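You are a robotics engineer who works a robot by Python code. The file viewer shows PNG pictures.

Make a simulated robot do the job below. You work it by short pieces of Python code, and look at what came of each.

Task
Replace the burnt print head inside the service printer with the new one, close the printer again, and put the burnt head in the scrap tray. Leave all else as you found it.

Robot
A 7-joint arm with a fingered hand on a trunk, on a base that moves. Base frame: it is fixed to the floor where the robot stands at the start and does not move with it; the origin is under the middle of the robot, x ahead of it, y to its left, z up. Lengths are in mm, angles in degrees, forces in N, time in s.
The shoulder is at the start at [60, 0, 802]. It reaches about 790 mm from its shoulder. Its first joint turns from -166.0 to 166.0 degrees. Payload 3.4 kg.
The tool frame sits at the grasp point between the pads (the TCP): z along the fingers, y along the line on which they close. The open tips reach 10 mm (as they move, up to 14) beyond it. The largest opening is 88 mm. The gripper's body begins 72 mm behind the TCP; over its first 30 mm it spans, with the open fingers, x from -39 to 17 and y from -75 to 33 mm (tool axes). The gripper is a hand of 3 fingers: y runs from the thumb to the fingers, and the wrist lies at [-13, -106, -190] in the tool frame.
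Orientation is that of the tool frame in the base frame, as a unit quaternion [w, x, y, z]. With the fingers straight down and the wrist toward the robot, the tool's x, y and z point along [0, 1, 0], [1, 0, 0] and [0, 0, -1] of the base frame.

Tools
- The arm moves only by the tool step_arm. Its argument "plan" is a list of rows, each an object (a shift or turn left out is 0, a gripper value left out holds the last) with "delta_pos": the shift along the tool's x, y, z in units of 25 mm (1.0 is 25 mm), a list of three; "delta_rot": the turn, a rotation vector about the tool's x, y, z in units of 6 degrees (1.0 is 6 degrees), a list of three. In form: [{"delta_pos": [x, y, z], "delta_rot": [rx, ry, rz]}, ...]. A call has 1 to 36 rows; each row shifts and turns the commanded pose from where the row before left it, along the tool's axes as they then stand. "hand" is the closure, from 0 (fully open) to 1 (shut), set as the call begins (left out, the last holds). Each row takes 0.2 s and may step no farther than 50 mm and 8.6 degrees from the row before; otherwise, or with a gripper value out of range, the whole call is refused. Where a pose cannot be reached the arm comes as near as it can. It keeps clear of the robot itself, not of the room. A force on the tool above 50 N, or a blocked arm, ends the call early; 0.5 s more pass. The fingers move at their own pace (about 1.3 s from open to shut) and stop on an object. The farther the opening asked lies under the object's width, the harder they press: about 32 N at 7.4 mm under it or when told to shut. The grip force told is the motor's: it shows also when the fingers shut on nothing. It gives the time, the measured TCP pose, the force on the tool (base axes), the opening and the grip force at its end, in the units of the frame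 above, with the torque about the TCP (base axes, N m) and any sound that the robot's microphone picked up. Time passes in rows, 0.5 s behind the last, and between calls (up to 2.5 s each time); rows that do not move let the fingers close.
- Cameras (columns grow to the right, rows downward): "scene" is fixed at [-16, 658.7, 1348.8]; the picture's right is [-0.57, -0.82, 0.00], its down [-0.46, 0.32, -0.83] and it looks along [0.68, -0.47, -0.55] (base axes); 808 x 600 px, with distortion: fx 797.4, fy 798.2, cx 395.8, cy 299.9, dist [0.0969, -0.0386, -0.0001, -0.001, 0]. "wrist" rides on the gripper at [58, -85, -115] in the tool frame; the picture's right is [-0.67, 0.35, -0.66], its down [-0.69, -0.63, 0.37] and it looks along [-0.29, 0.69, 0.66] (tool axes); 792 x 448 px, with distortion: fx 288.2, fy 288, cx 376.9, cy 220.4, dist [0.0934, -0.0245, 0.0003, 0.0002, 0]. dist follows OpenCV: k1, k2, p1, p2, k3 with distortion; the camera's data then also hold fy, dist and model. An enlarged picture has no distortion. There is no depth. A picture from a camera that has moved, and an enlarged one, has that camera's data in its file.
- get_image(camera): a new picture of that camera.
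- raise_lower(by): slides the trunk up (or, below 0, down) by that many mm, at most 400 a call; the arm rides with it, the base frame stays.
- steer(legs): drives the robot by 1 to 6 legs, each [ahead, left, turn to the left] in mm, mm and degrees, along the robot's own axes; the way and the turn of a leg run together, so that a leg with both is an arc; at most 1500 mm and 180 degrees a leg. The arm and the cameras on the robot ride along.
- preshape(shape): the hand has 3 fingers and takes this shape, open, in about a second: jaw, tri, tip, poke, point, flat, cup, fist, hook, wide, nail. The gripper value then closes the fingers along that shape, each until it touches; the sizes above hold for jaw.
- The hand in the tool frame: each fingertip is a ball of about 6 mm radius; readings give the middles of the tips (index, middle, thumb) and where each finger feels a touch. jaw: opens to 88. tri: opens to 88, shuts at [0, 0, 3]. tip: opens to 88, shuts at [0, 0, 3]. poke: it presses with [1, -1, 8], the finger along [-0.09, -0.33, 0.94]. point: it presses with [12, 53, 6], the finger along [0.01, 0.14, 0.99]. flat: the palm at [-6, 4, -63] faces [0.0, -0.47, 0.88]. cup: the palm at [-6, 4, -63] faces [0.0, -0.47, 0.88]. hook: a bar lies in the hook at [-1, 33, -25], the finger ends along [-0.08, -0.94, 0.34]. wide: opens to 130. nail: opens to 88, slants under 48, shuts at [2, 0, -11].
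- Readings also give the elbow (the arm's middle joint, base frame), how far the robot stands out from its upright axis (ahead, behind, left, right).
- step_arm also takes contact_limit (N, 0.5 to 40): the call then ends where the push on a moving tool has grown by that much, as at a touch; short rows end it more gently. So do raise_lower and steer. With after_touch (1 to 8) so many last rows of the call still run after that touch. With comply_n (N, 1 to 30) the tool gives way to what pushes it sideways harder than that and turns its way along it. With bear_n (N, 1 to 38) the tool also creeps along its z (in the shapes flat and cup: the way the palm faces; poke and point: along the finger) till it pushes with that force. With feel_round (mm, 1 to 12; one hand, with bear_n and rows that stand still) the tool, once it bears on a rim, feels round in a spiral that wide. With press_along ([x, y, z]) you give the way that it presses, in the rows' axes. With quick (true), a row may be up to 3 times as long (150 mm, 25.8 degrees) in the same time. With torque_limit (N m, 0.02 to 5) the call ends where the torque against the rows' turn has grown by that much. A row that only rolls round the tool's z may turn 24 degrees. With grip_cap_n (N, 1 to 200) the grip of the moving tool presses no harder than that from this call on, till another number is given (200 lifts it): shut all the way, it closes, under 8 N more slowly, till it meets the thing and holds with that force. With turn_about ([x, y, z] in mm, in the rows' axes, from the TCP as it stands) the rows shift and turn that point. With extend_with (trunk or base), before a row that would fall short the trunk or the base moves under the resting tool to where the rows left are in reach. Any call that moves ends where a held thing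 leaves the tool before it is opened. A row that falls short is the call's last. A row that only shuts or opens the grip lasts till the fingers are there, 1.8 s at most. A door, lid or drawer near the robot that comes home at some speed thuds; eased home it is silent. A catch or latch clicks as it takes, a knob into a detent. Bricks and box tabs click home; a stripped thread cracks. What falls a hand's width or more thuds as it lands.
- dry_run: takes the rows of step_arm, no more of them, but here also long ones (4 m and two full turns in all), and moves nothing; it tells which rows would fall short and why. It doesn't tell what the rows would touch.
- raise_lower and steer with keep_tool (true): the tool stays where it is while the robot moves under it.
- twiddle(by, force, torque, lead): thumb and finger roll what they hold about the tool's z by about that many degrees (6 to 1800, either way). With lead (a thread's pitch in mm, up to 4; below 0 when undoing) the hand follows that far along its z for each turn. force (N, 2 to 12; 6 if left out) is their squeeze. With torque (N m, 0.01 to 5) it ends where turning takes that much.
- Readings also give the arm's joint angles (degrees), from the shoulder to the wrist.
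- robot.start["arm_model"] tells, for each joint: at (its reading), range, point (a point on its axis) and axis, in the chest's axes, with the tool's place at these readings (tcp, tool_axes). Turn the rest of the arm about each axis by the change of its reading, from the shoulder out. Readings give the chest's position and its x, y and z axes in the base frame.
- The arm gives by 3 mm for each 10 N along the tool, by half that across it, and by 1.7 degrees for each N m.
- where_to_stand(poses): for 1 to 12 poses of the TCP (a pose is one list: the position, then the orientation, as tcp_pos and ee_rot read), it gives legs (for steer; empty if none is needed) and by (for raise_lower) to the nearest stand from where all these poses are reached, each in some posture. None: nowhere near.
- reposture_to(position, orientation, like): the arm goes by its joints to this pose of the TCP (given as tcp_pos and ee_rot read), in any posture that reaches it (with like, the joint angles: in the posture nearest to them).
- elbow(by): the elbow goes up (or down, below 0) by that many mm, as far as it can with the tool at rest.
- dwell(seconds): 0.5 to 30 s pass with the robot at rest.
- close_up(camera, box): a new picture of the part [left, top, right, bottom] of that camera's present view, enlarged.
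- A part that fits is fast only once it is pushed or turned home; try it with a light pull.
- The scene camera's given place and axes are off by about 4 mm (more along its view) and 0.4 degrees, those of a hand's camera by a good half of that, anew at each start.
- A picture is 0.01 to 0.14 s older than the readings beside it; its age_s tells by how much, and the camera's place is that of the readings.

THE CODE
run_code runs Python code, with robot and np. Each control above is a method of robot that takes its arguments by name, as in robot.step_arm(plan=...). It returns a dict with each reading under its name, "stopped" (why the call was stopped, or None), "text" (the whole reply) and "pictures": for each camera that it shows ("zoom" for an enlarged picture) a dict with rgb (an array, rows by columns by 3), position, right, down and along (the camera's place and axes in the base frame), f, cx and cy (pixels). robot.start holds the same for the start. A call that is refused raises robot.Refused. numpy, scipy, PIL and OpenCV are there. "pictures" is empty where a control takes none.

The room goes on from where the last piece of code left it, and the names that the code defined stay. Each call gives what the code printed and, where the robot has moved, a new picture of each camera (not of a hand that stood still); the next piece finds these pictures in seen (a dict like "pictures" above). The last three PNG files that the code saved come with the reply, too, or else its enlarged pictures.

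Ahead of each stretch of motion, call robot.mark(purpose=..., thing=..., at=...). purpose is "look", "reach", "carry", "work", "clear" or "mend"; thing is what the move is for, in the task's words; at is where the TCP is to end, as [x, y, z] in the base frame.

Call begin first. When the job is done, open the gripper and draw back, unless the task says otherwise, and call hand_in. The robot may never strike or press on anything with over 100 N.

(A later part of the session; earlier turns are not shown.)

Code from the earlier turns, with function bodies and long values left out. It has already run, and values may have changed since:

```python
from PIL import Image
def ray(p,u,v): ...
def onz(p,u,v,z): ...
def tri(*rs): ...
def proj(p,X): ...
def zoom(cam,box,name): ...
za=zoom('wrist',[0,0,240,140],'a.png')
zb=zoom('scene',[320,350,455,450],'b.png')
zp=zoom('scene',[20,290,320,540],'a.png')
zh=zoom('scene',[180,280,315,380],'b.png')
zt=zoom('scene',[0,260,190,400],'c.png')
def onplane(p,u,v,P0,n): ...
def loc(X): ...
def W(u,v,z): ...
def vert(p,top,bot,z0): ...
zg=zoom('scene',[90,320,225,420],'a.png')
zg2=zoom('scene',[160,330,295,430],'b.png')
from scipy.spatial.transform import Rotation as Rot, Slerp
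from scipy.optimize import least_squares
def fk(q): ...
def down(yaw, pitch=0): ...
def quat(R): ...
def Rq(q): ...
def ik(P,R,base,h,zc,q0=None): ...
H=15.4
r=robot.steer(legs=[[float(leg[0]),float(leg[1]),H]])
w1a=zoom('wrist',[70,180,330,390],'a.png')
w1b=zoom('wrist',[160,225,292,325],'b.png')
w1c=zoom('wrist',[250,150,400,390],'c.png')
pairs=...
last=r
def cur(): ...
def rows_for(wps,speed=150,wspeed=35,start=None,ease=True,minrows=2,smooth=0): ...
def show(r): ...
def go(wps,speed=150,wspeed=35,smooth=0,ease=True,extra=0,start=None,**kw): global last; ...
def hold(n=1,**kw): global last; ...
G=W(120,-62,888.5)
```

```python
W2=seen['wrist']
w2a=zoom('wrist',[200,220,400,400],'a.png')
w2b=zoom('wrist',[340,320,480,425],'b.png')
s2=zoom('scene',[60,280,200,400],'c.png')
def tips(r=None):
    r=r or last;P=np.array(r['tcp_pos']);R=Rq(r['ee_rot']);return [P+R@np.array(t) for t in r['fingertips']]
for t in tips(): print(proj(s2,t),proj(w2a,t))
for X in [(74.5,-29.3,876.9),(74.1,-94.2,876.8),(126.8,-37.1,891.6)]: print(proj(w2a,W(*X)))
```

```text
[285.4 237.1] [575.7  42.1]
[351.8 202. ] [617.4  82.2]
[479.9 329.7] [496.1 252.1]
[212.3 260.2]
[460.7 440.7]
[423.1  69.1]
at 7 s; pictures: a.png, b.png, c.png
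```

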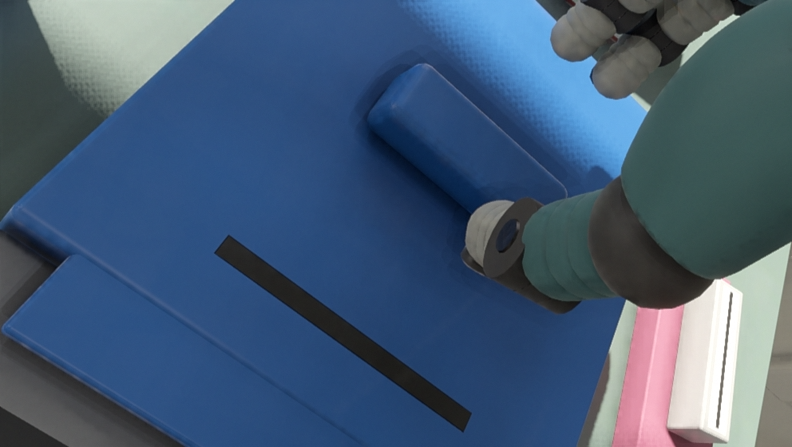

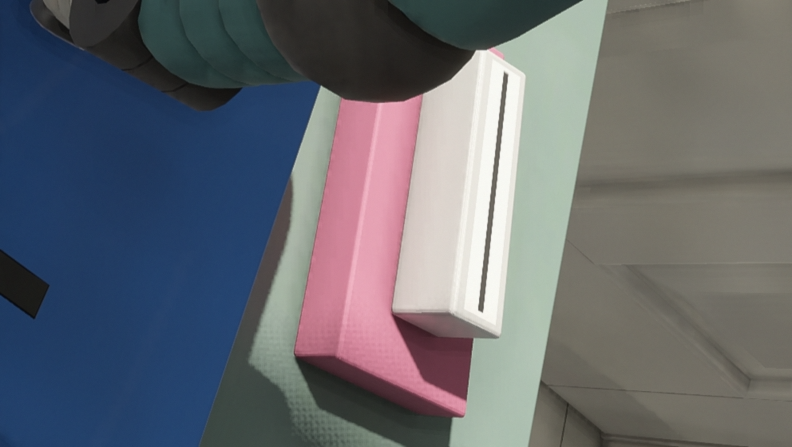

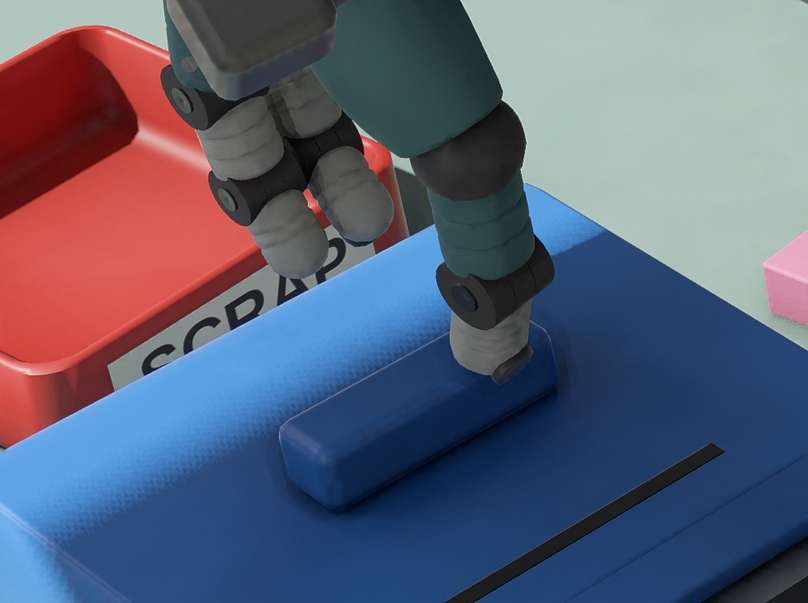

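```python
go([(W(120,-62,888.5),down(H))],speed=60,contact_limit=5)
hold(1,hand=1.0,grip_cap_n=20)
s3=zoom('scene',[60,300,200,420],'c.png')
w3a=zoom('wrist',[260,200,440,340],'a.png')
```

```text
loc [120.5 -62.2 892.2] yaw 15.5 zaxis [  -0.2    0.1 -100. ]
t: 8.9
tcp_pos: [612.6, 522.7, 892.2]
ee_rot: [-0.001, 0.605, 0.796, 0.0]
wrist_force: [-0.2, -0.2, 2.3]
wrist_torque: [-0.03, 0.09, 0.03]
gripper_width: 39.5
finger_force: 0.0
shape: jaw
fingertips: [[5.0, 25.7, 2.9], [-9.4, 25.8, 2.9], [-0.7, -27.0, 2.3]]
touch: [-, -, [2.8, -30.2, 9.6]]
joint angles: [-3.9, -3.9, 7.2, 107.8, -9.7, 40.1, 16.7]
elbow: [237.3, 343.7, 1121.1]
joints allow a turn about the tool's z of: [110.0, -130.0]
trunk travel left (down, up): [-335.0, 255.0]
robot x, y, heading: [163.1, 319.7, 15.4]
stands out: [540.0, 279.0, 281.0, 270.0]
chest position: [164.9, 318.5, 861.1]
chest axes: [[0.9637, 0.2669, 0.0007], [-0.2669, 0.9637, -0.0006], [-0.0008, 0.0004, 1.0]]
stopped in row 5: the force on the tool changed by as much as was asked; the commanded pose now lies on the row's line, as far along as the tool got
loc [121.2 -61.7 891.7] yaw 15.5 zaxis [   0.3    0.  -100. ]
t: 10.1
tcp_pos: [613.1, 523.4, 891.7]
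ee_rot: [0.001, 0.605, 0.796, 0.001]
wrist_force: [-0.2, -0.6, 1.5]
mean force: [0.32, 0.09, 1.76]
wrist_torque: [0.04, -0.02, -0.01]
gripper_width: 21.5
finger_force: 0.1
shape: jaw
fingertips: [[5.3, 15.8, 3.1], [-9.2, 14.8, 3.3], [0.3, -17.5, 2.1]]
touch: [[7.6, 17.1, 10.0], -, [0.6, -11.6, 2.1]]
joint angles: [-3.9, -4.0, 7.3, 107.9, -9.9, 40.0, 17.0]
elbow: [235.6, 346.4, 1125.2]
joints allow a turn about the tool's z of: [110.0, -130.0]
trunk travel left (down, up): [-335.0, 255.0]
robot x, y, heading: [163.1, 319.7, 15.4]
stands out: [532.0, 279.0, 281.0, 270.0]
chest position: [165.1, 318.6, 861.1]
chest axes: [[0.9637, 0.2669, 0.0005], [-0.2669, 0.9637, -0.0006], [-0.0007, 0.0005, 1.0]]
at 10 s; pictures: scene, wrist, c.png, a.png
```

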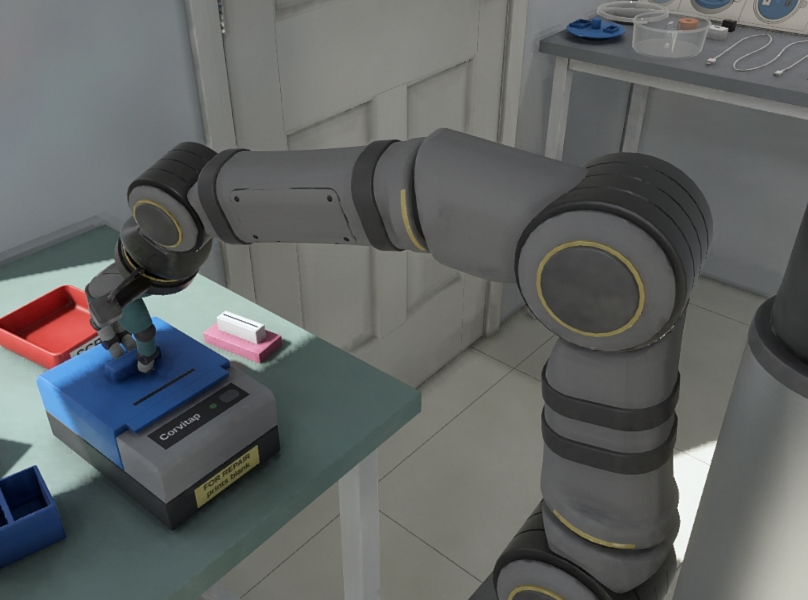

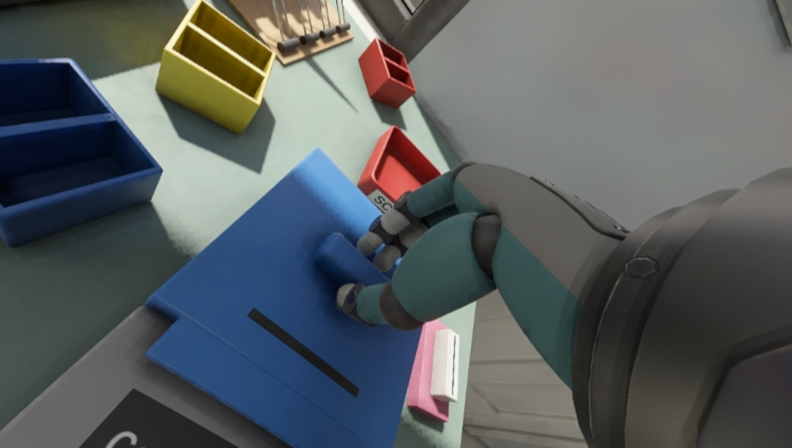

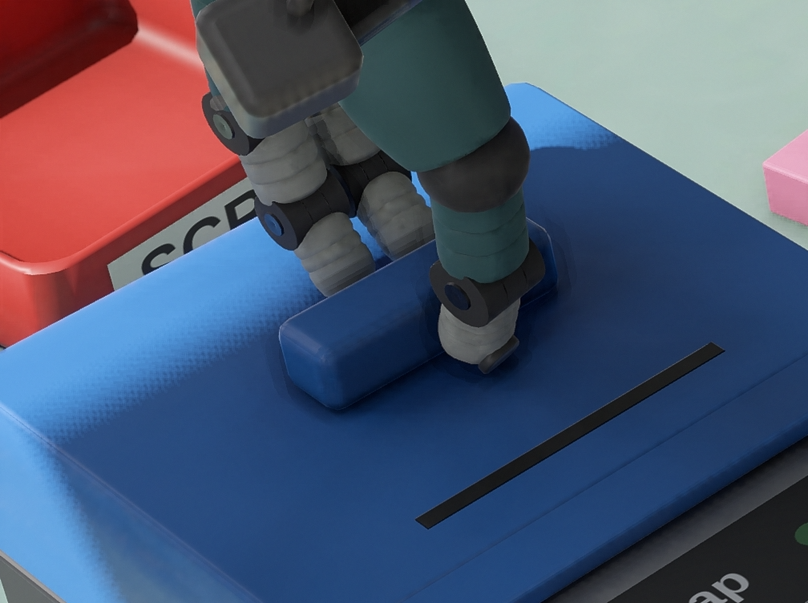

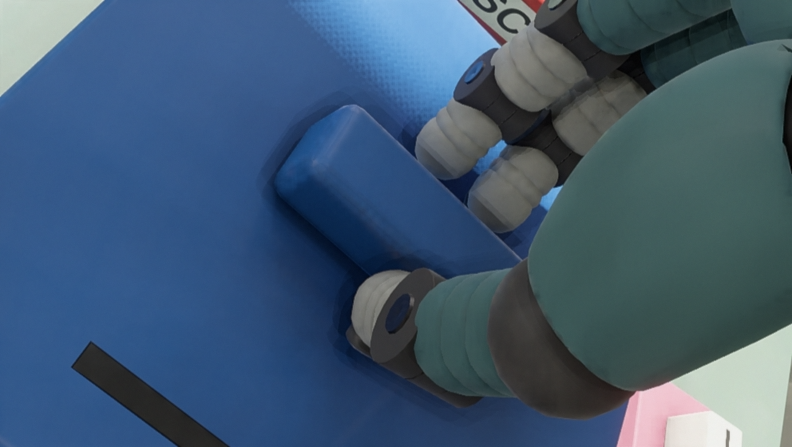

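```python
r=robot.get_image(camera='wrist');print(r['text'],r.keys())
r=robot.dwell(seconds=0.5);last=r;show(r)
```

```text
taken dict_keys(['stopped', 'text', 'taken', 'pictures'])
loc [121.5 -61.7 892.2] yaw 15.5 zaxis [   0.4    0.2 -100. ]
t: 10.6
tcp_pos: [613.4, 523.5, 892.2]
ee_rot: [0.001, 0.605, 0.796, 0.002]
wrist_force: [2.0, 0.3, 1.9]
mean force: [0.95, 0.42, 2.06]
wrist_torque: [0.06, 0.01, 0.0]
gripper_width: 13.4
finger_force: 0.7
shape: jaw
fingertips: [[5.0, 8.3, 3.6], [-8.8, 8.3, 3.2], [0.3, -17.5, 2.1]]
touch: [[7.6, 8.9, 8.1], [-8.8, 4.6, 3.2], -]
joint angles: [-3.9, -4.0, 7.3, 107.8, -9.9, 40.0, 17.0]
elbow: [235.6, 346.4, 1125.2]
trunk travel left (down, up): [-335.0, 255.0]
robot x, y, heading: [163.1, 319.7, 15.4]
stands out: [528.0, 279.0, 281.0, 270.0]
chest position: [165.1, 318.6, 861.2]
chest axes: [[0.9637, 0.2669, 0.0004], [-0.2669, 0.9637, -0.0006], [-0.0006, 0.0005, 1.0]]
at 11 s; pictures: scene, wrist
```

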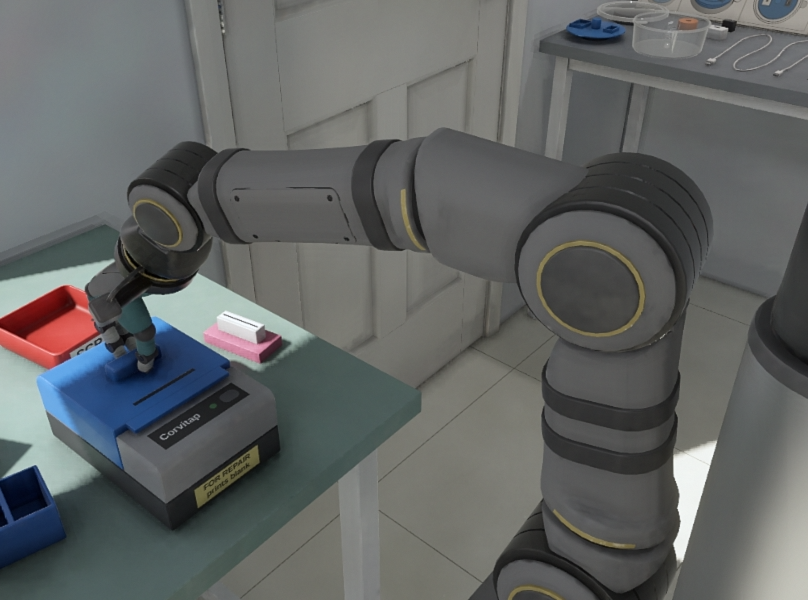

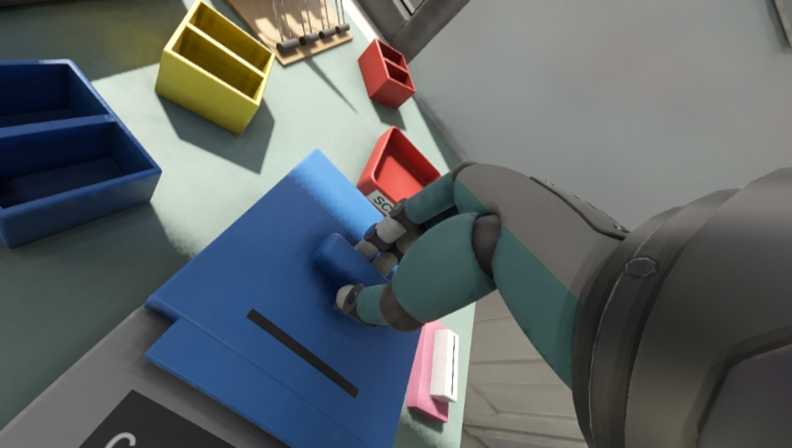

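```python
r=robot.dwell(seconds=0.7);last=r;show(r)
Pg,Rg=cur();tips_g=np.array(r['fingertips'])
Wg=robot.get_image(camera='wrist')['pictures']['wrist']
wg=zoom('wrist',[130,140,450,440],'a.png')
if r['finger_force']>10:
    robot.mark(purpose='carry',thing='printer cover',at=list(W(32,-205,861)))
    go([(Pg+[0,0,14],down(15.5))],speed=25,contact_limit=10)
```

```text
loc [120.7 -61.  892.4] yaw 15.5 zaxis [   0.1    0.2 -100. ]
t: 11.3
tcp_pos: [612.4, 523.9, 892.4]
ee_rot: [0.0, 0.605, 0.796, 0.001]
wrist_force: [1.7, 1.6, 1.2]
mean force: [2.58, 0.52, 2.1]
wrist_torque: [0.07, -0.05, 0.02]
gripper_width: 9.2
finger_force: 19.6
shape: jaw
fingertips: [[4.6, 7.2, 3.6], [-10.3, 7.2, 3.7], [0.2, -15.2, 1.7]]
touch: [[5.0, 5.1, 4.5], [-10.0, 4.0, 3.3], [0.7, -11.6, 2.0]]
joint angles: [-4.0, -4.0, 7.3, 107.8, -9.9, 40.0, 16.9]
elbow: [235.6, 346.4, 1125.2]
trunk travel left (down, up): [-335.0, 255.0]
robot x, y, heading: [163.1, 319.7, 15.4]
stands out: [528.0, 279.0, 281.0, 270.0]
chest position: [165.2, 318.7, 861.1]
chest axes: [[0.9637, 0.2669, 0.0003], [-0.2669, 0.9637, -0.0007], [-0.0005, 0.0006, 1.0]]
loc [120.3 -60.3 906.1] yaw 15.4 zaxis [  -0.1   -0.2 -100. ]
t: 12.8
tcp_pos: [611.9, 524.5, 906.1]
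ee_rot: [0.0, 0.606, 0.796, -0.001]
wrist_force: [-0.9, -0.4, -1.0]
wrist_torque: [0.02, -0.02, 0.03]
gripper_width: 7.3
finger_force: 19.8
shape: jaw
fingertips: [[4.2, 7.3, 4.1], [-8.6, 7.5, 2.8], [0.1, -15.4, 1.8]]
touch: [[4.4, 4.1, 3.3], [-9.1, 3.6, 3.6], [0.4, -11.6, 1.8]]
joint angles: [-4.0, -4.3, 7.2, 105.6, -9.3, 42.6, 16.1]
elbow: [235.4, 344.2, 1122.2]
joints allow a turn about the tool's z of: [110.0, -130.0]
trunk travel left (down, up): [-335.0, 255.0]
robot x, y, heading: [163.1, 319.7, 15.4]
stands out: [527.0, 279.0, 281.0, 270.0]
chest position: [165.1, 318.6, 861.1]
chest axes: [[0.9637, 0.2669, 0.0004], [-0.2669, 0.9637, -0.0007], [-0.0006, 0.0005, 1.0]]
heard: pop
at 13 s; pictures: scene, wrist, a.png
```

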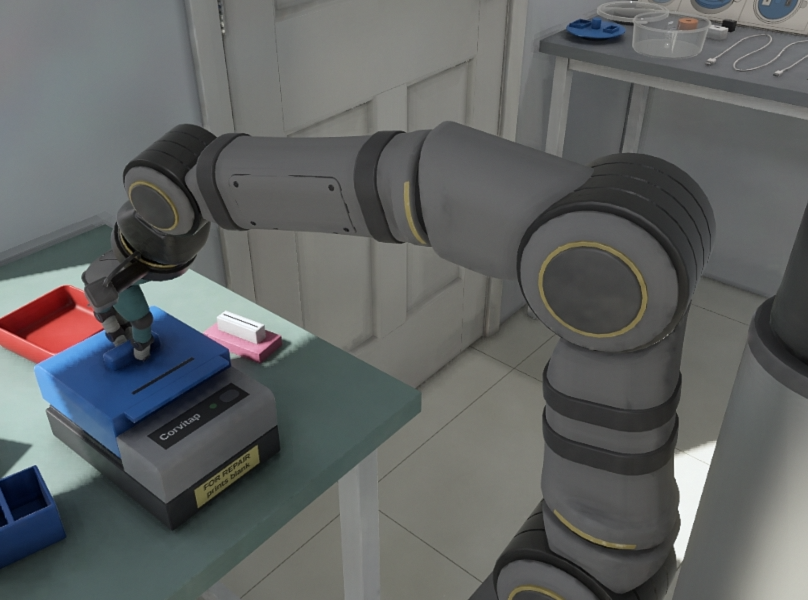

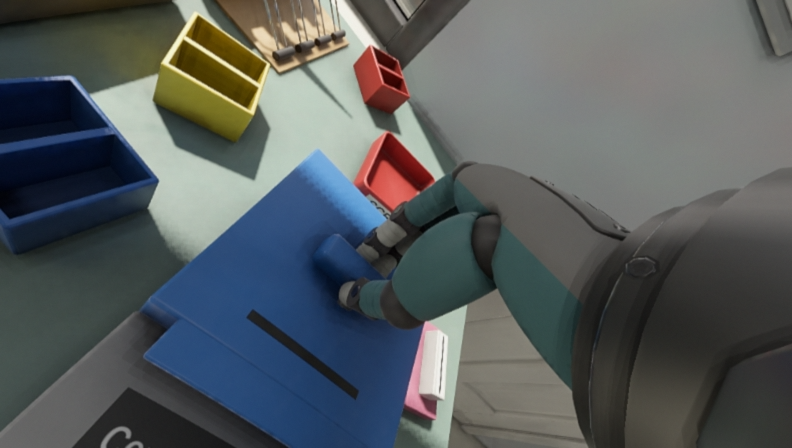

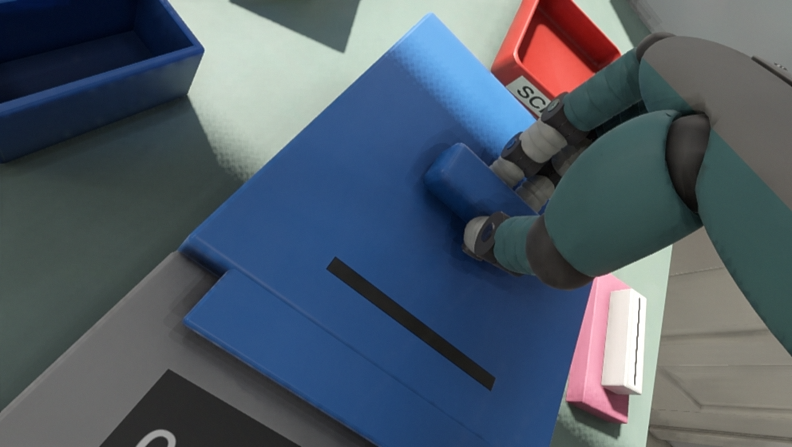

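```python
go([(Pg+[0,0,68],down(15.5))],speed=90)
s4=zoom('scene',[20,290,320,540],'c.png')
```

```text
loc [121.2 -62.7 959.2] yaw 15.4 zaxis [  -0.1   -0.2 -100. ]
t: 14.3
tcp_pos: [613.4, 522.4, 959.2]
ee_rot: [0.0, 0.606, 0.796, -0.001]
wrist_force: [-0.7, 0.5, -1.2]
wrist_torque: [-0.01, 0.0, 0.04]
gripper_width: 7.4
finger_force: 19.8
shape: jaw
fingertips: [[4.2, 7.3, 4.1], [-8.6, 7.5, 2.8], [0.1, -15.4, 1.8]]
touch: [[4.0, 4.6, 3.6], [-9.2, 3.8, 2.6], [0.5, -12.2, 1.5]]
joint angles: [-4.0, -4.2, 7.0, 95.6, -7.8, 52.5, 13.9]
elbow: [235.8, 343.8, 1122.2]
joints allow a turn about the tool's z of: [90.0, -110.0]
trunk travel left (down, up): [-335.0, 255.0]
robot x, y, heading: [163.1, 319.7, 15.4]
stands out: [527.0, 279.0, 281.0, 270.0]
chest position: [165.1, 318.6, 861.1]
chest axes: [[0.9637, 0.2669, 0.0004], [-0.2669, 0.9637, -0.0007], [-0.0006, 0.0005, 1.0]]
at 14 s; pictures: scene, wrist, c.png
```

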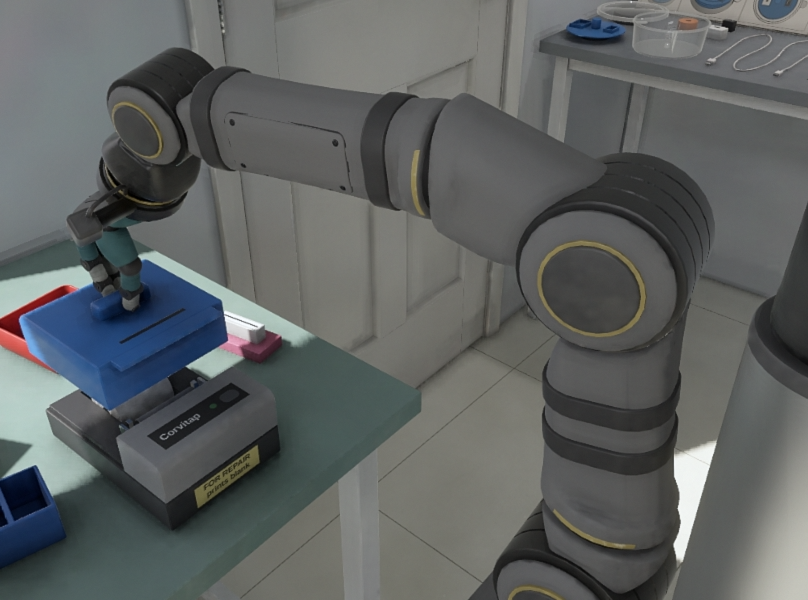

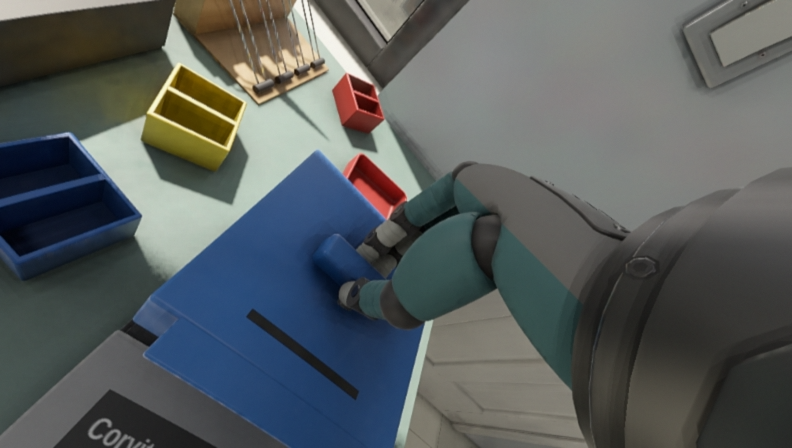

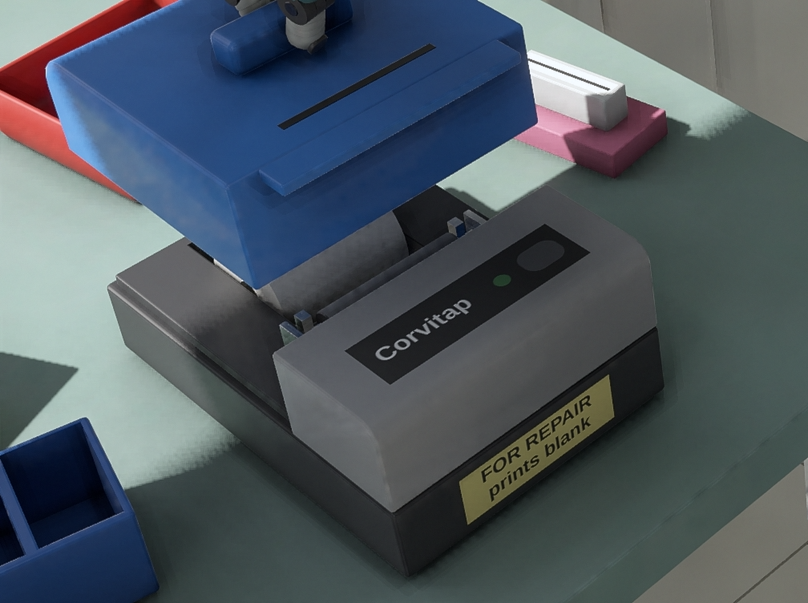

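```python
go([(W(60,-195,960),down(15.5)),(W(36,-204,945),down(15.5)),(W(36,-204,880),down(15.5))],speed=140,smooth=1)
s5=zoom('scene',[40,330,260,490],'c.png')
s5b=zoom('scene',[170,300,440,500],'b.png')
W5=seen['wrist']
w5=zoom('wrist',[60,60,330,260],'a.png')
```

```text
loc [  35.6 -203.4  880.7] yaw 15.4 zaxis [  -0.1   -0.2 -100. ]
t: 17.0
tcp_pos: [568.8, 363.9, 880.7]
ee_rot: [0.0, 0.606, 0.796, -0.001]
wrist_force: [0.0, 0.5, -0.6]
wrist_torque: [0.0, 0.04, -0.03]
gripper_width: 7.4
finger_force: 19.8
shape: jaw
fingertips: [[4.2, 7.3, 4.1], [-10.3, 8.3, 2.8], [-1.4, -14.8, 2.7]]
touch: [[3.9, 4.1, 4.2], [-10.1, 4.3, 2.7], [-1.1, -12.2, 1.6]]
joint angles: [1.2, -21.8, -13.6, 125.8, 6.5, 40.0, -19.2]
elbow: [163.6, 308.9, 1116.0]
joints allow a turn about the tool's z of: [160.0, -130.0]
trunk travel left (down, up): [-335.0, 255.0]
robot x, y, heading: [163.1, 319.7, 15.4]
stands out: [442.0, 279.0, 281.0, 270.0]
chest position: [165.0, 318.4, 861.1]
chest axes: [[0.9637, 0.2669, 0.0006], [-0.2669, 0.9637, -0.0004], [-0.0007, 0.0003, 1.0]]
at 17 s; pictures: scene, wrist, c.png, b.png, a.png
```

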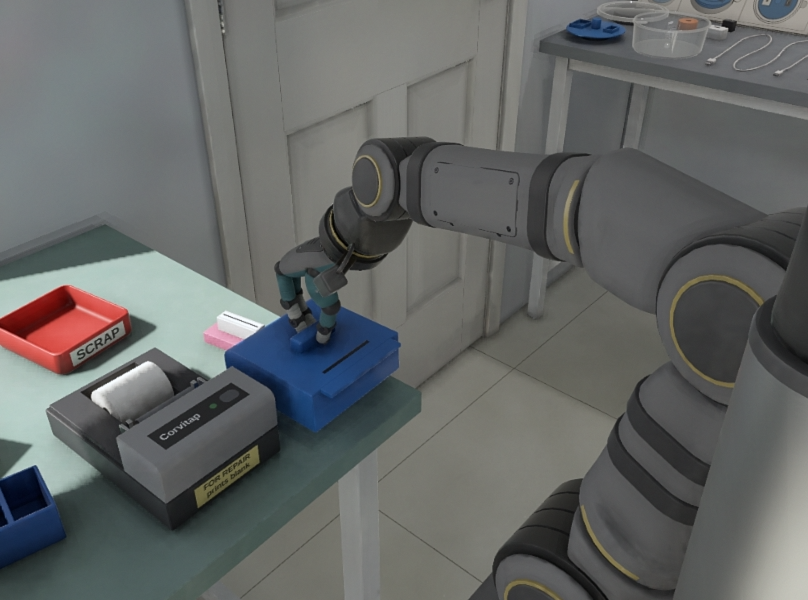

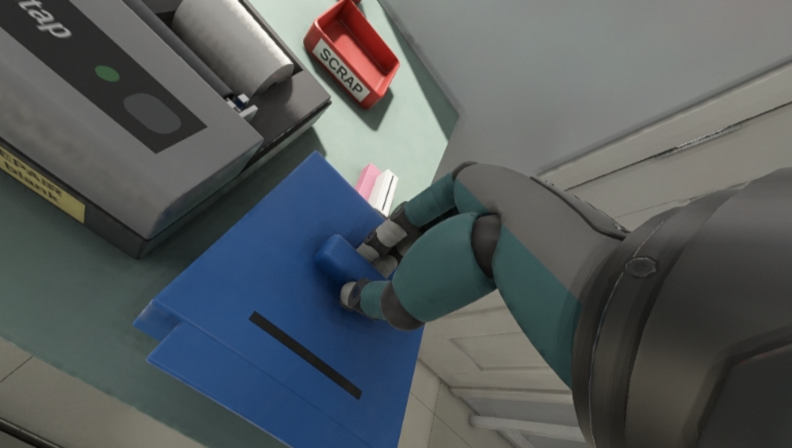

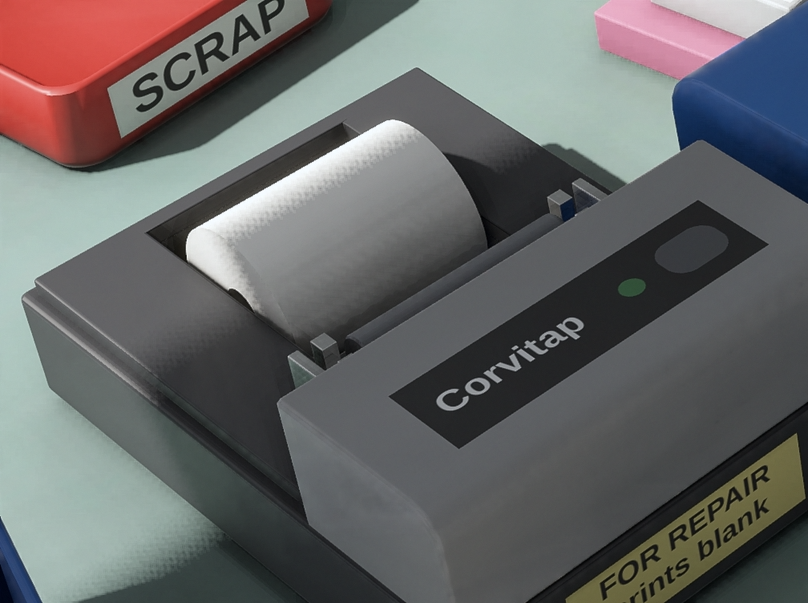

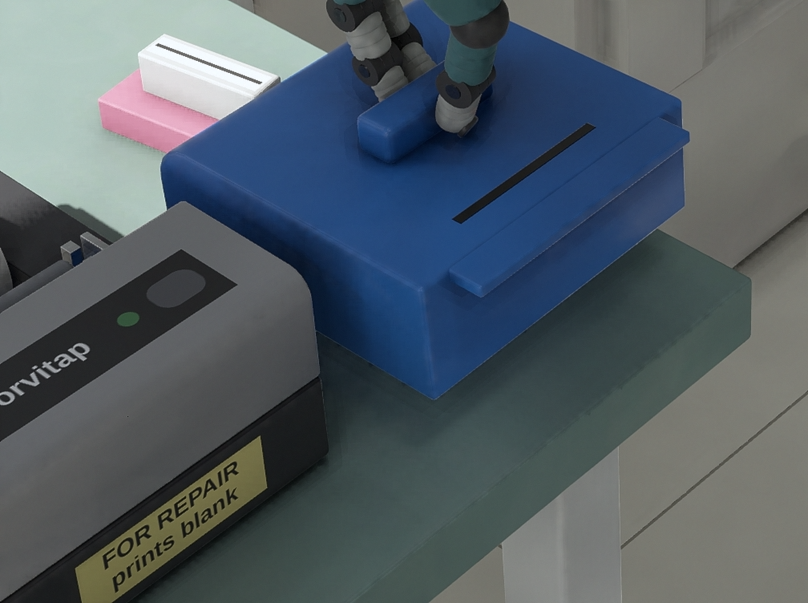

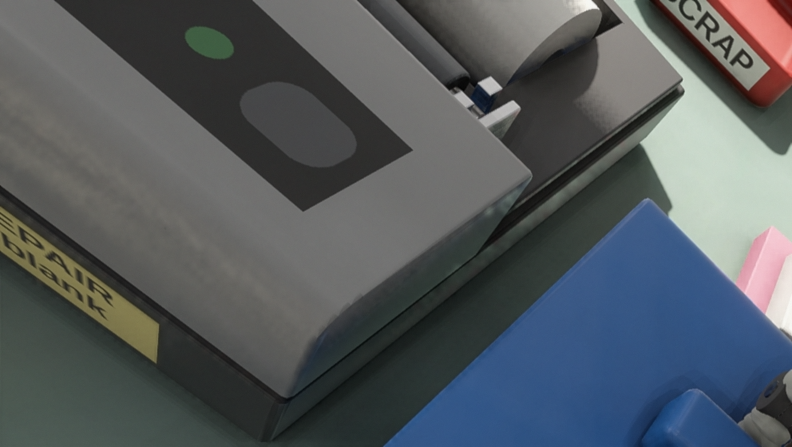

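```python
go([(W(36,-204,850),down(15.5))],speed=30,contact_limit=3,ease=False)
s6=zoom('scene',[170,300,440,500],'b.png')
```

```text
loc [  36.1 -204.9  856.7] yaw 15.4 zaxis [   0.2   -0.1 -100. ]
t: 18.9
tcp_pos: [569.6, 362.6, 856.7]
ee_rot: [0.001, 0.606, 0.796, 0.0]
wrist_force: [0.2, 0.3, 0.1]
wrist_torque: [0.05, -0.02, -0.01]
gripper_width: 7.5
finger_force: 19.8
shape: jaw
fingertips: [[4.2, 7.3, 4.1], [-8.9, 7.7, 2.6], [-0.7, -16.2, 2.4]]
touch: [[3.7, 4.5, 3.8], [-9.1, 3.5, 3.1], [-1.1, -11.6, 2.7]]
joint angles: [0.6, -20.6, -14.6, 129.4, 7.6, 35.1, -20.8]
elbow: [167.5, 310.8, 1116.0]
joints allow a turn about the tool's z of: [170.0, -150.0]
trunk travel left (down, up): [-335.0, 255.0]
robot x, y, heading: [163.1, 319.7, 15.4]
stands out: [443.0, 279.0, 281.0, 270.0]
chest position: [164.9, 318.4, 861.1]
chest axes: [[0.9637, 0.2669, 0.0008], [-0.2669, 0.9637, -0.0005], [-0.0009, 0.0003, 1.0]]
stopped in row 6: the force on the tool changed by as much as was asked; the commanded pose now lies on the row's line, as far along as the tool got
at 19 s; pictures: scene, wrist, b.png
```

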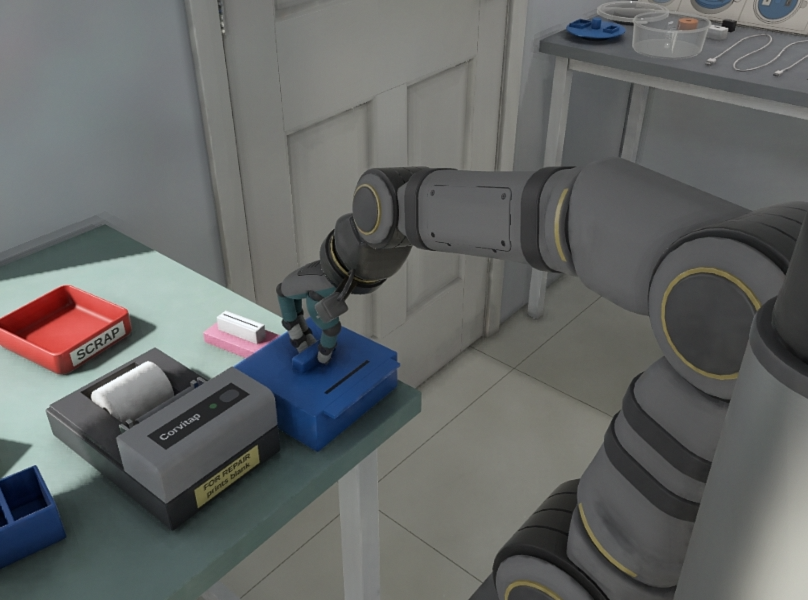

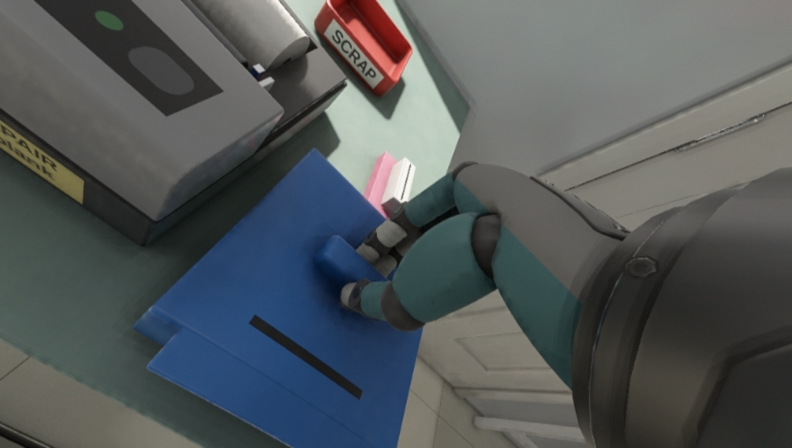

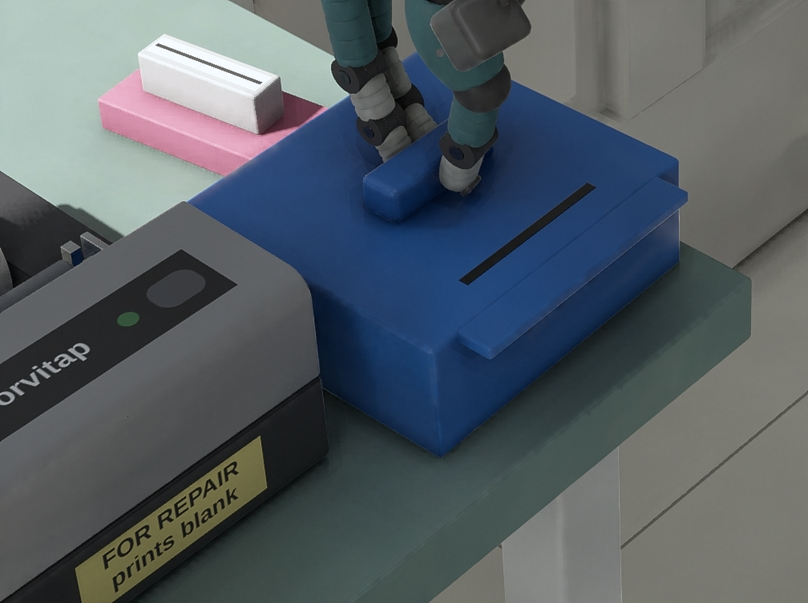

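```python
Ppark,Rpark=cur()
robot.mark(purpose='clear',thing='printer cover',at=list(Ppark+[0,0,40]))
hold(1,hand=0.62)
robot.mark(purpose='look',thing='burnt print head',at=list(W(160,-100,925)))
go([(Ppark+[0,0,50],down(15.5)),(W(80,-165,925),down(15.5)),(W(160,-100,925),down(15.5))],speed=150,smooth=1)
W7=seen['wrist'] if False else robot.get_image(camera='wrist')['pictures']['wrist']
w7=zoom('wrist',[0,240,330,448],'a.png')
```

```text
loc [  36.1 -205.1  856.5] yaw 15.4 zaxis [  -0.1   -0.2 -100. ]
t: 20.5
tcp_pos: [569.7, 362.4, 856.5]
ee_rot: [0.0, 0.606, 0.796, -0.001]
wrist_force: [0.9, -0.9, -0.1]
mean force: [0.21, 0.29, 0.68]
wrist_torque: [-0.02, 0.01, -0.01]
gripper_width: 33.8
finger_force: 0.1
shape: jaw
fingertips: [[4.9, 23.1, 3.1], [-8.9, 21.4, 3.5], [0.2, -24.0, 2.2]]
joint angles: [0.6, -20.5, -14.6, 129.3, 7.6, 35.1, -20.8]
elbow: [167.5, 310.8, 1116.0]
joints allow a turn about the tool's z of: [170.0, -150.0]
trunk travel left (down, up): [-335.0, 255.0]
robot x, y, heading: [163.1, 319.7, 15.4]
stands out: [453.0, 279.0, 281.0, 270.0]
chest position: [164.9, 318.4, 861.1]
chest axes: [[0.9637, 0.2669, 0.0007], [-0.2669, 0.9637, -0.0005], [-0.0008, 0.0003, 1.0]]
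loc [159.1 -99.8 924. ] yaw 15.5 zaxis [   0.4    0.5 -100. ]
t: 23.0
tcp_pos: [659.8, 496.9, 924.0]
ee_rot: [0.0, 0.605, 0.796, 0.003]
wrist_force: [-0.1, 0.0, 0.7]
wrist_torque: [0.02, -0.03, 0.0]
gripper_width: 33.2
finger_force: 0.2
shape: jaw
fingertips: [[4.6, 22.1, 2.9], [-8.9, 21.4, 3.5], [0.2, -24.0, 2.2]]
joint angles: [-3.0, 2.7, 1.4, 94.6, -3.6, 45.6, 6.0]
elbow: [266.5, 350.6, 1121.7]
joints allow a turn about the tool's z of: [100.0, -100.0]
trunk travel left (down, up): [-335.0, 255.0]
robot x, y, heading: [163.1, 319.7, 15.4]
stands out: [576.0, 279.0, 281.0, 270.0]
chest position: [165.2, 318.6, 861.1]
chest axes: [[0.9637, 0.2669, 0.0003], [-0.2669, 0.9637, -0.0006], [-0.0005, 0.0005, 1.0]]
at 23 s; pictures: scene, wrist, a.png
```

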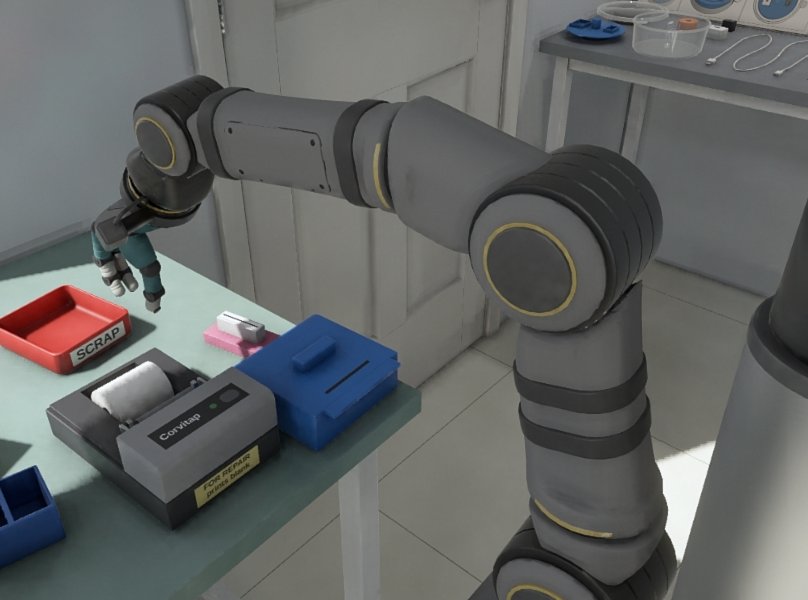

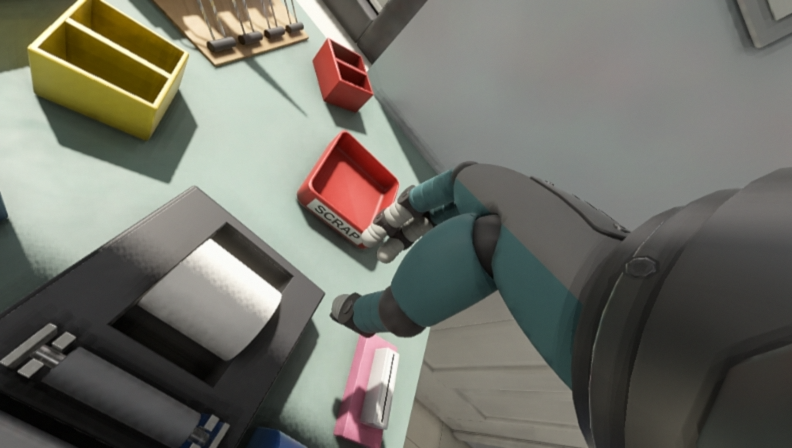

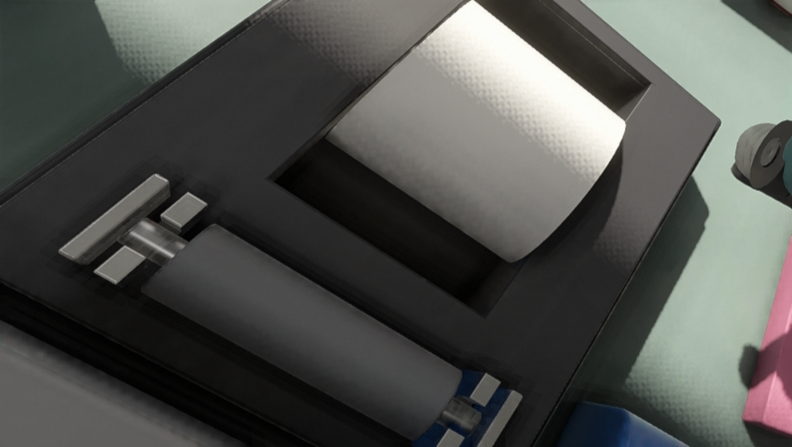

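```python
def zoomb(cam,box,name,gamma=0.6):
    p=robot.close_up(camera=cam,box=box)['pictures']['zoom']
    Image.fromarray((255*(p['rgb']/255.)**gamma).astype(np.uint8)).save(name);return p
w7a=zoomb('wrist',[0,310,132,400],'a.png')
w7b=zoomb('wrist',[130,373,262,448],'b.png')
s7=zoomb('scene',[105,355,225,445],'c.png')
```

```text
at 23 s; pictures: a.png, b.png, c.png
```

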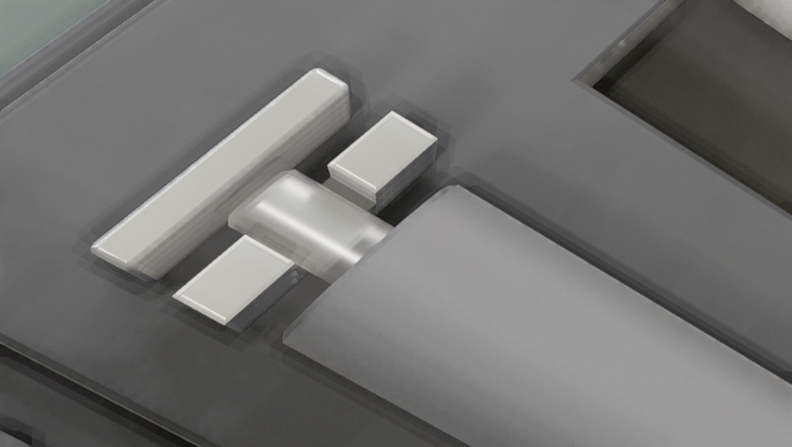

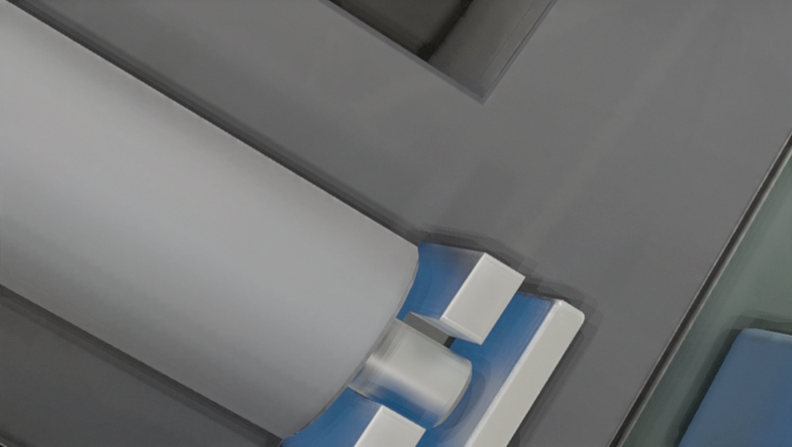

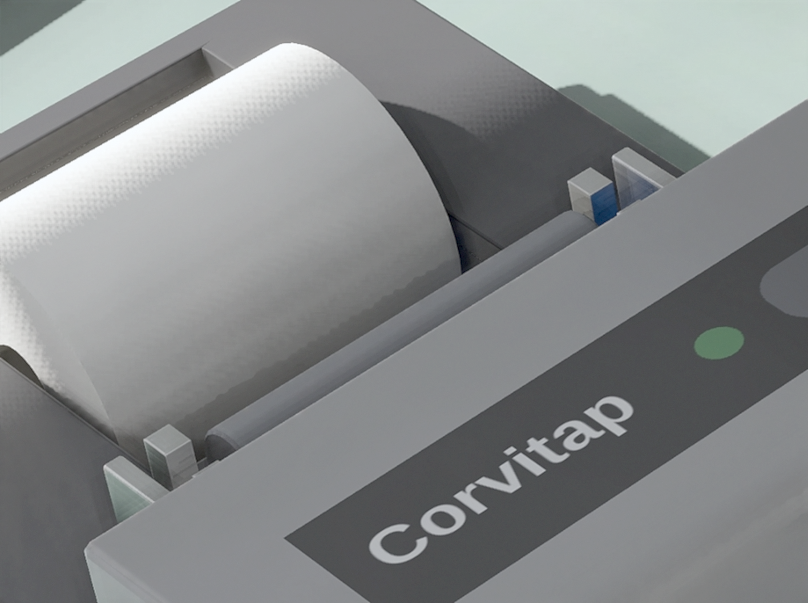

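```python
OBS={}
def ob(n,p,u,v): OBS.setdefault(n,[]).append((p,u,v))
for n,(a,b) in pairs.items():
    if n in('grip_bl','grip_br','foam_bl','foam_fl_bot'): continue
    ob(n,*a);ob(n,*b)
ob('tc',zb,605,258);ob('tc',za,148,357)
ob('slot_fl',w2a,214,252);ob('slot_bl',w2a,229,235);ob('slot_fr',w2a,464,433);ob('slot_br',w2a,471,414)
ob('slot_fl',w1b,37,272);ob('slot_bl',w1b,56,256)
ob('head_line_b',w2b,506,72);ob('head_line_f',w2b,481,311);ob('head_line_f',zh,463,283)
ob('lab_br',w5,412,150);ob('lab_fr',w5,303,211);ob('lab_fr',zg2,537,387);ob('led',w5,209,43)
for n,a,b in [('fL_rl',(w7a,393,111),(s7,144,438)),('fL_rr',(w7a,437,138),(s7,169,425)),('fL_fr',(w7a,376,191),(s7,192,441)),('sL_rl',(w7a,318,67),(s7,104,465)),('sL_rr',(w7a,349,86),(s7,121,456)),
   ('fR_rl',(w7b,485,253),(s7,568,180)),('fR_rr',(w7b,524,277),(s7,590,167)),('fR_fr',(w7b,482,343),(s7,613,182)),('fR_fl',(w7b,441,318),(s7,591,196)),('sR_rr',(w7b,585,315),(s7,626,147)),
   ('well_rr',(w7,651,83),(s7,203,48)),('deck_rr',(w7,720,121),(s5,417,68))]:
    ob(n,*a);ob(n,*b)
# fingertips as known points
P2=np.array([611.3,522.5,917.1]);R2=Rq([0,0.605,0.796,0]);T2=[P2+R2@np.array(t) for t in [[5.1,25.4,2.8],[-9.4,25.8,2.9],[-0.4,-26.7,2.2]]]
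KN=[(T2[0],s2,296,247,4),(T2[1],s2,361,211,4),(T2[0],w2a,577,37,5),(T2[1],w2a,617,76,5)]
def isscene(p): return abs(p['position'][2]-1348.8)<0.2
def key(p): return tuple(np.round(p['position'],1))
def corr(p,x,nu=None):
    A=np.array([p['right'],p['down'],p['along']]).T;c=x[:6] if isscene(p) else x[6:12]
    if nu is not None and key(p) in nu: c=c+nu[key(p)]
    A2=A@Rot.from_rotvec(np.radians(c[3:])).as_matrix();q=dict(p);q['position']=p['position']+A@c[:3];q['right'],q['down'],q['along']=A2.T;return q
CAL=np.zeros(12);NU={}
ZK={'slot_fl':881.5,'slot_br':881.5}
def bundle():
    global CAL,NU,PTS
    names=[n for n in OBS if len(OBS[n])>1];X0=[tri(*[ray(*o) for o in OBS[n]])[0] for n in names]
    ks=sorted({key(o[0]) for n in names for o in OBS[n] if not isscene(o[0])})
    def un(x): return x[:12],{k:x[12+6*i:18+6*i] for i,k in enumerate(ks)},x[12+6*len(ks):].reshape(-1,3)
    def f(x):
        c,nu,X=un(x);res=[c/np.array([3,3,5,.35,.35,.35,1.6,1.6,2.5,.22,.22,.22])]+[v/np.array([.5,.5,.5,.12,.12,.12]) for v in nu.values()]
        cache={}
        def C(p):
            if id(p) not in cache: cache[id(p)]=corr(p,c,nu)
            return cache[id(p)]
        for n,P in zip(names,X):
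            for p,u,v in OBS[n]: res.append((proj(C(p),P)-[u,v])/1.8)
            if n in ZK: res.append([(P[2]-ZK[n])/1.2])
        for P,p,u,v,s in KN: res.append((proj(C(p),P)-[u,v])/s)
        return np.concatenate(res)
    s=least_squares(f,np.r_[np.zeros(12+6*len(ks)),np.ravel(X0)],loss='soft_l1',max_nfev=30)
    CAL,NU,X=un(s.x);PTS=dict(zip(names,X));print('cal',np.round(CAL,2).tolist(),'rms',np.sqrt(np.mean(s.fun**2)))
    for n in names: print(n,loc(PTS[n]),[round(float(np.linalg.norm(proj(corr(p,CAL,NU),PTS[n])-[u,v])),1) for p,u,v in OBS[n]])
bundle()
def C(p): return corr(p,CAL,NU)
```

```text
cal [-0.07, -0.74, 6.16, 0.02, -0.27, 0.09, 0.28, 0.65, -2.89, -0.05, 0.05, -0.04] rms 0.32534034752203433
slot_fl [ 72.6 -28.3 881.3] [0.4, 0.8, 0.5, 0.3]
slot_bl [ 76.4 -28.2 881.5] [1.5, 1.4, 0.7, 1.2]
slot_fr [ 72.4 -92.5 881.4] [0.3, 0.1, 0.5]
slot_br [ 76.1 -92.3 881.5] [0.4, 1.6, 0.3]
lab_bl [ 39.3 -15.3 875.5] [0.1, 0.1]
lab_fl [ 13.6 -15.3 875.2] [0.3, 0.3]
lab_br [  39.2 -105.3  875.2] [0.7, 3.8, 0.2]
led [ 26.2 -74.3 875.3] [0.7, 1.0, 1.0]
head_line_b [ 185.4 -210.9  830.5] [0.5, 0.8, 0.4]
scrap_tr [ 271.1 -137.3  822.9] [0.1, 0.3]
scrap_tl [257.9 -66.  826.2] [0.2, 0.6]
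tc [ -47.9 -278.3  797.2] [0.3, 0.5]
head_line_f [ 135.4 -218.1  831.7] [0.1, 0.1]
lab_fr [  13.3 -105.5  875.3] [0.4, 0.3]
fL_rl [ 86.8 -23.4 858.9] [0.0, 0.1]
fL_rr [ 86.9 -27.3 858.5] [0.1, 0.2]
fL_fr [ 81.9 -27.3 858.5] [0.5, 0.9]
sL_rl [ 86.8 -17.  858.6] [0.2, 0.3]
sL_rr [ 86.8 -19.6 858.3] [0.1, 0.1]
fR_rl [ 86.8 -93.8 858.8] [0.0, 0.0]
fR_rr [ 86.8 -97.8 858.7] [0.2, 0.4]
fR_fr [ 81.9 -97.9 858.4] [0.2, 0.3]
fR_fl [ 82.  -94.  858.3] [0.2, 0.3]
sR_rr [  86.8 -104.2  858.4] [0.4, 0.6]
well_rr [176.2 -90.9 839.6] [1.2, 0.4]
deck_rr [ 183.1 -119.9  838.1] [0.1, 0.1]
at 23 s; pictures: none, as the robot has not moved
```

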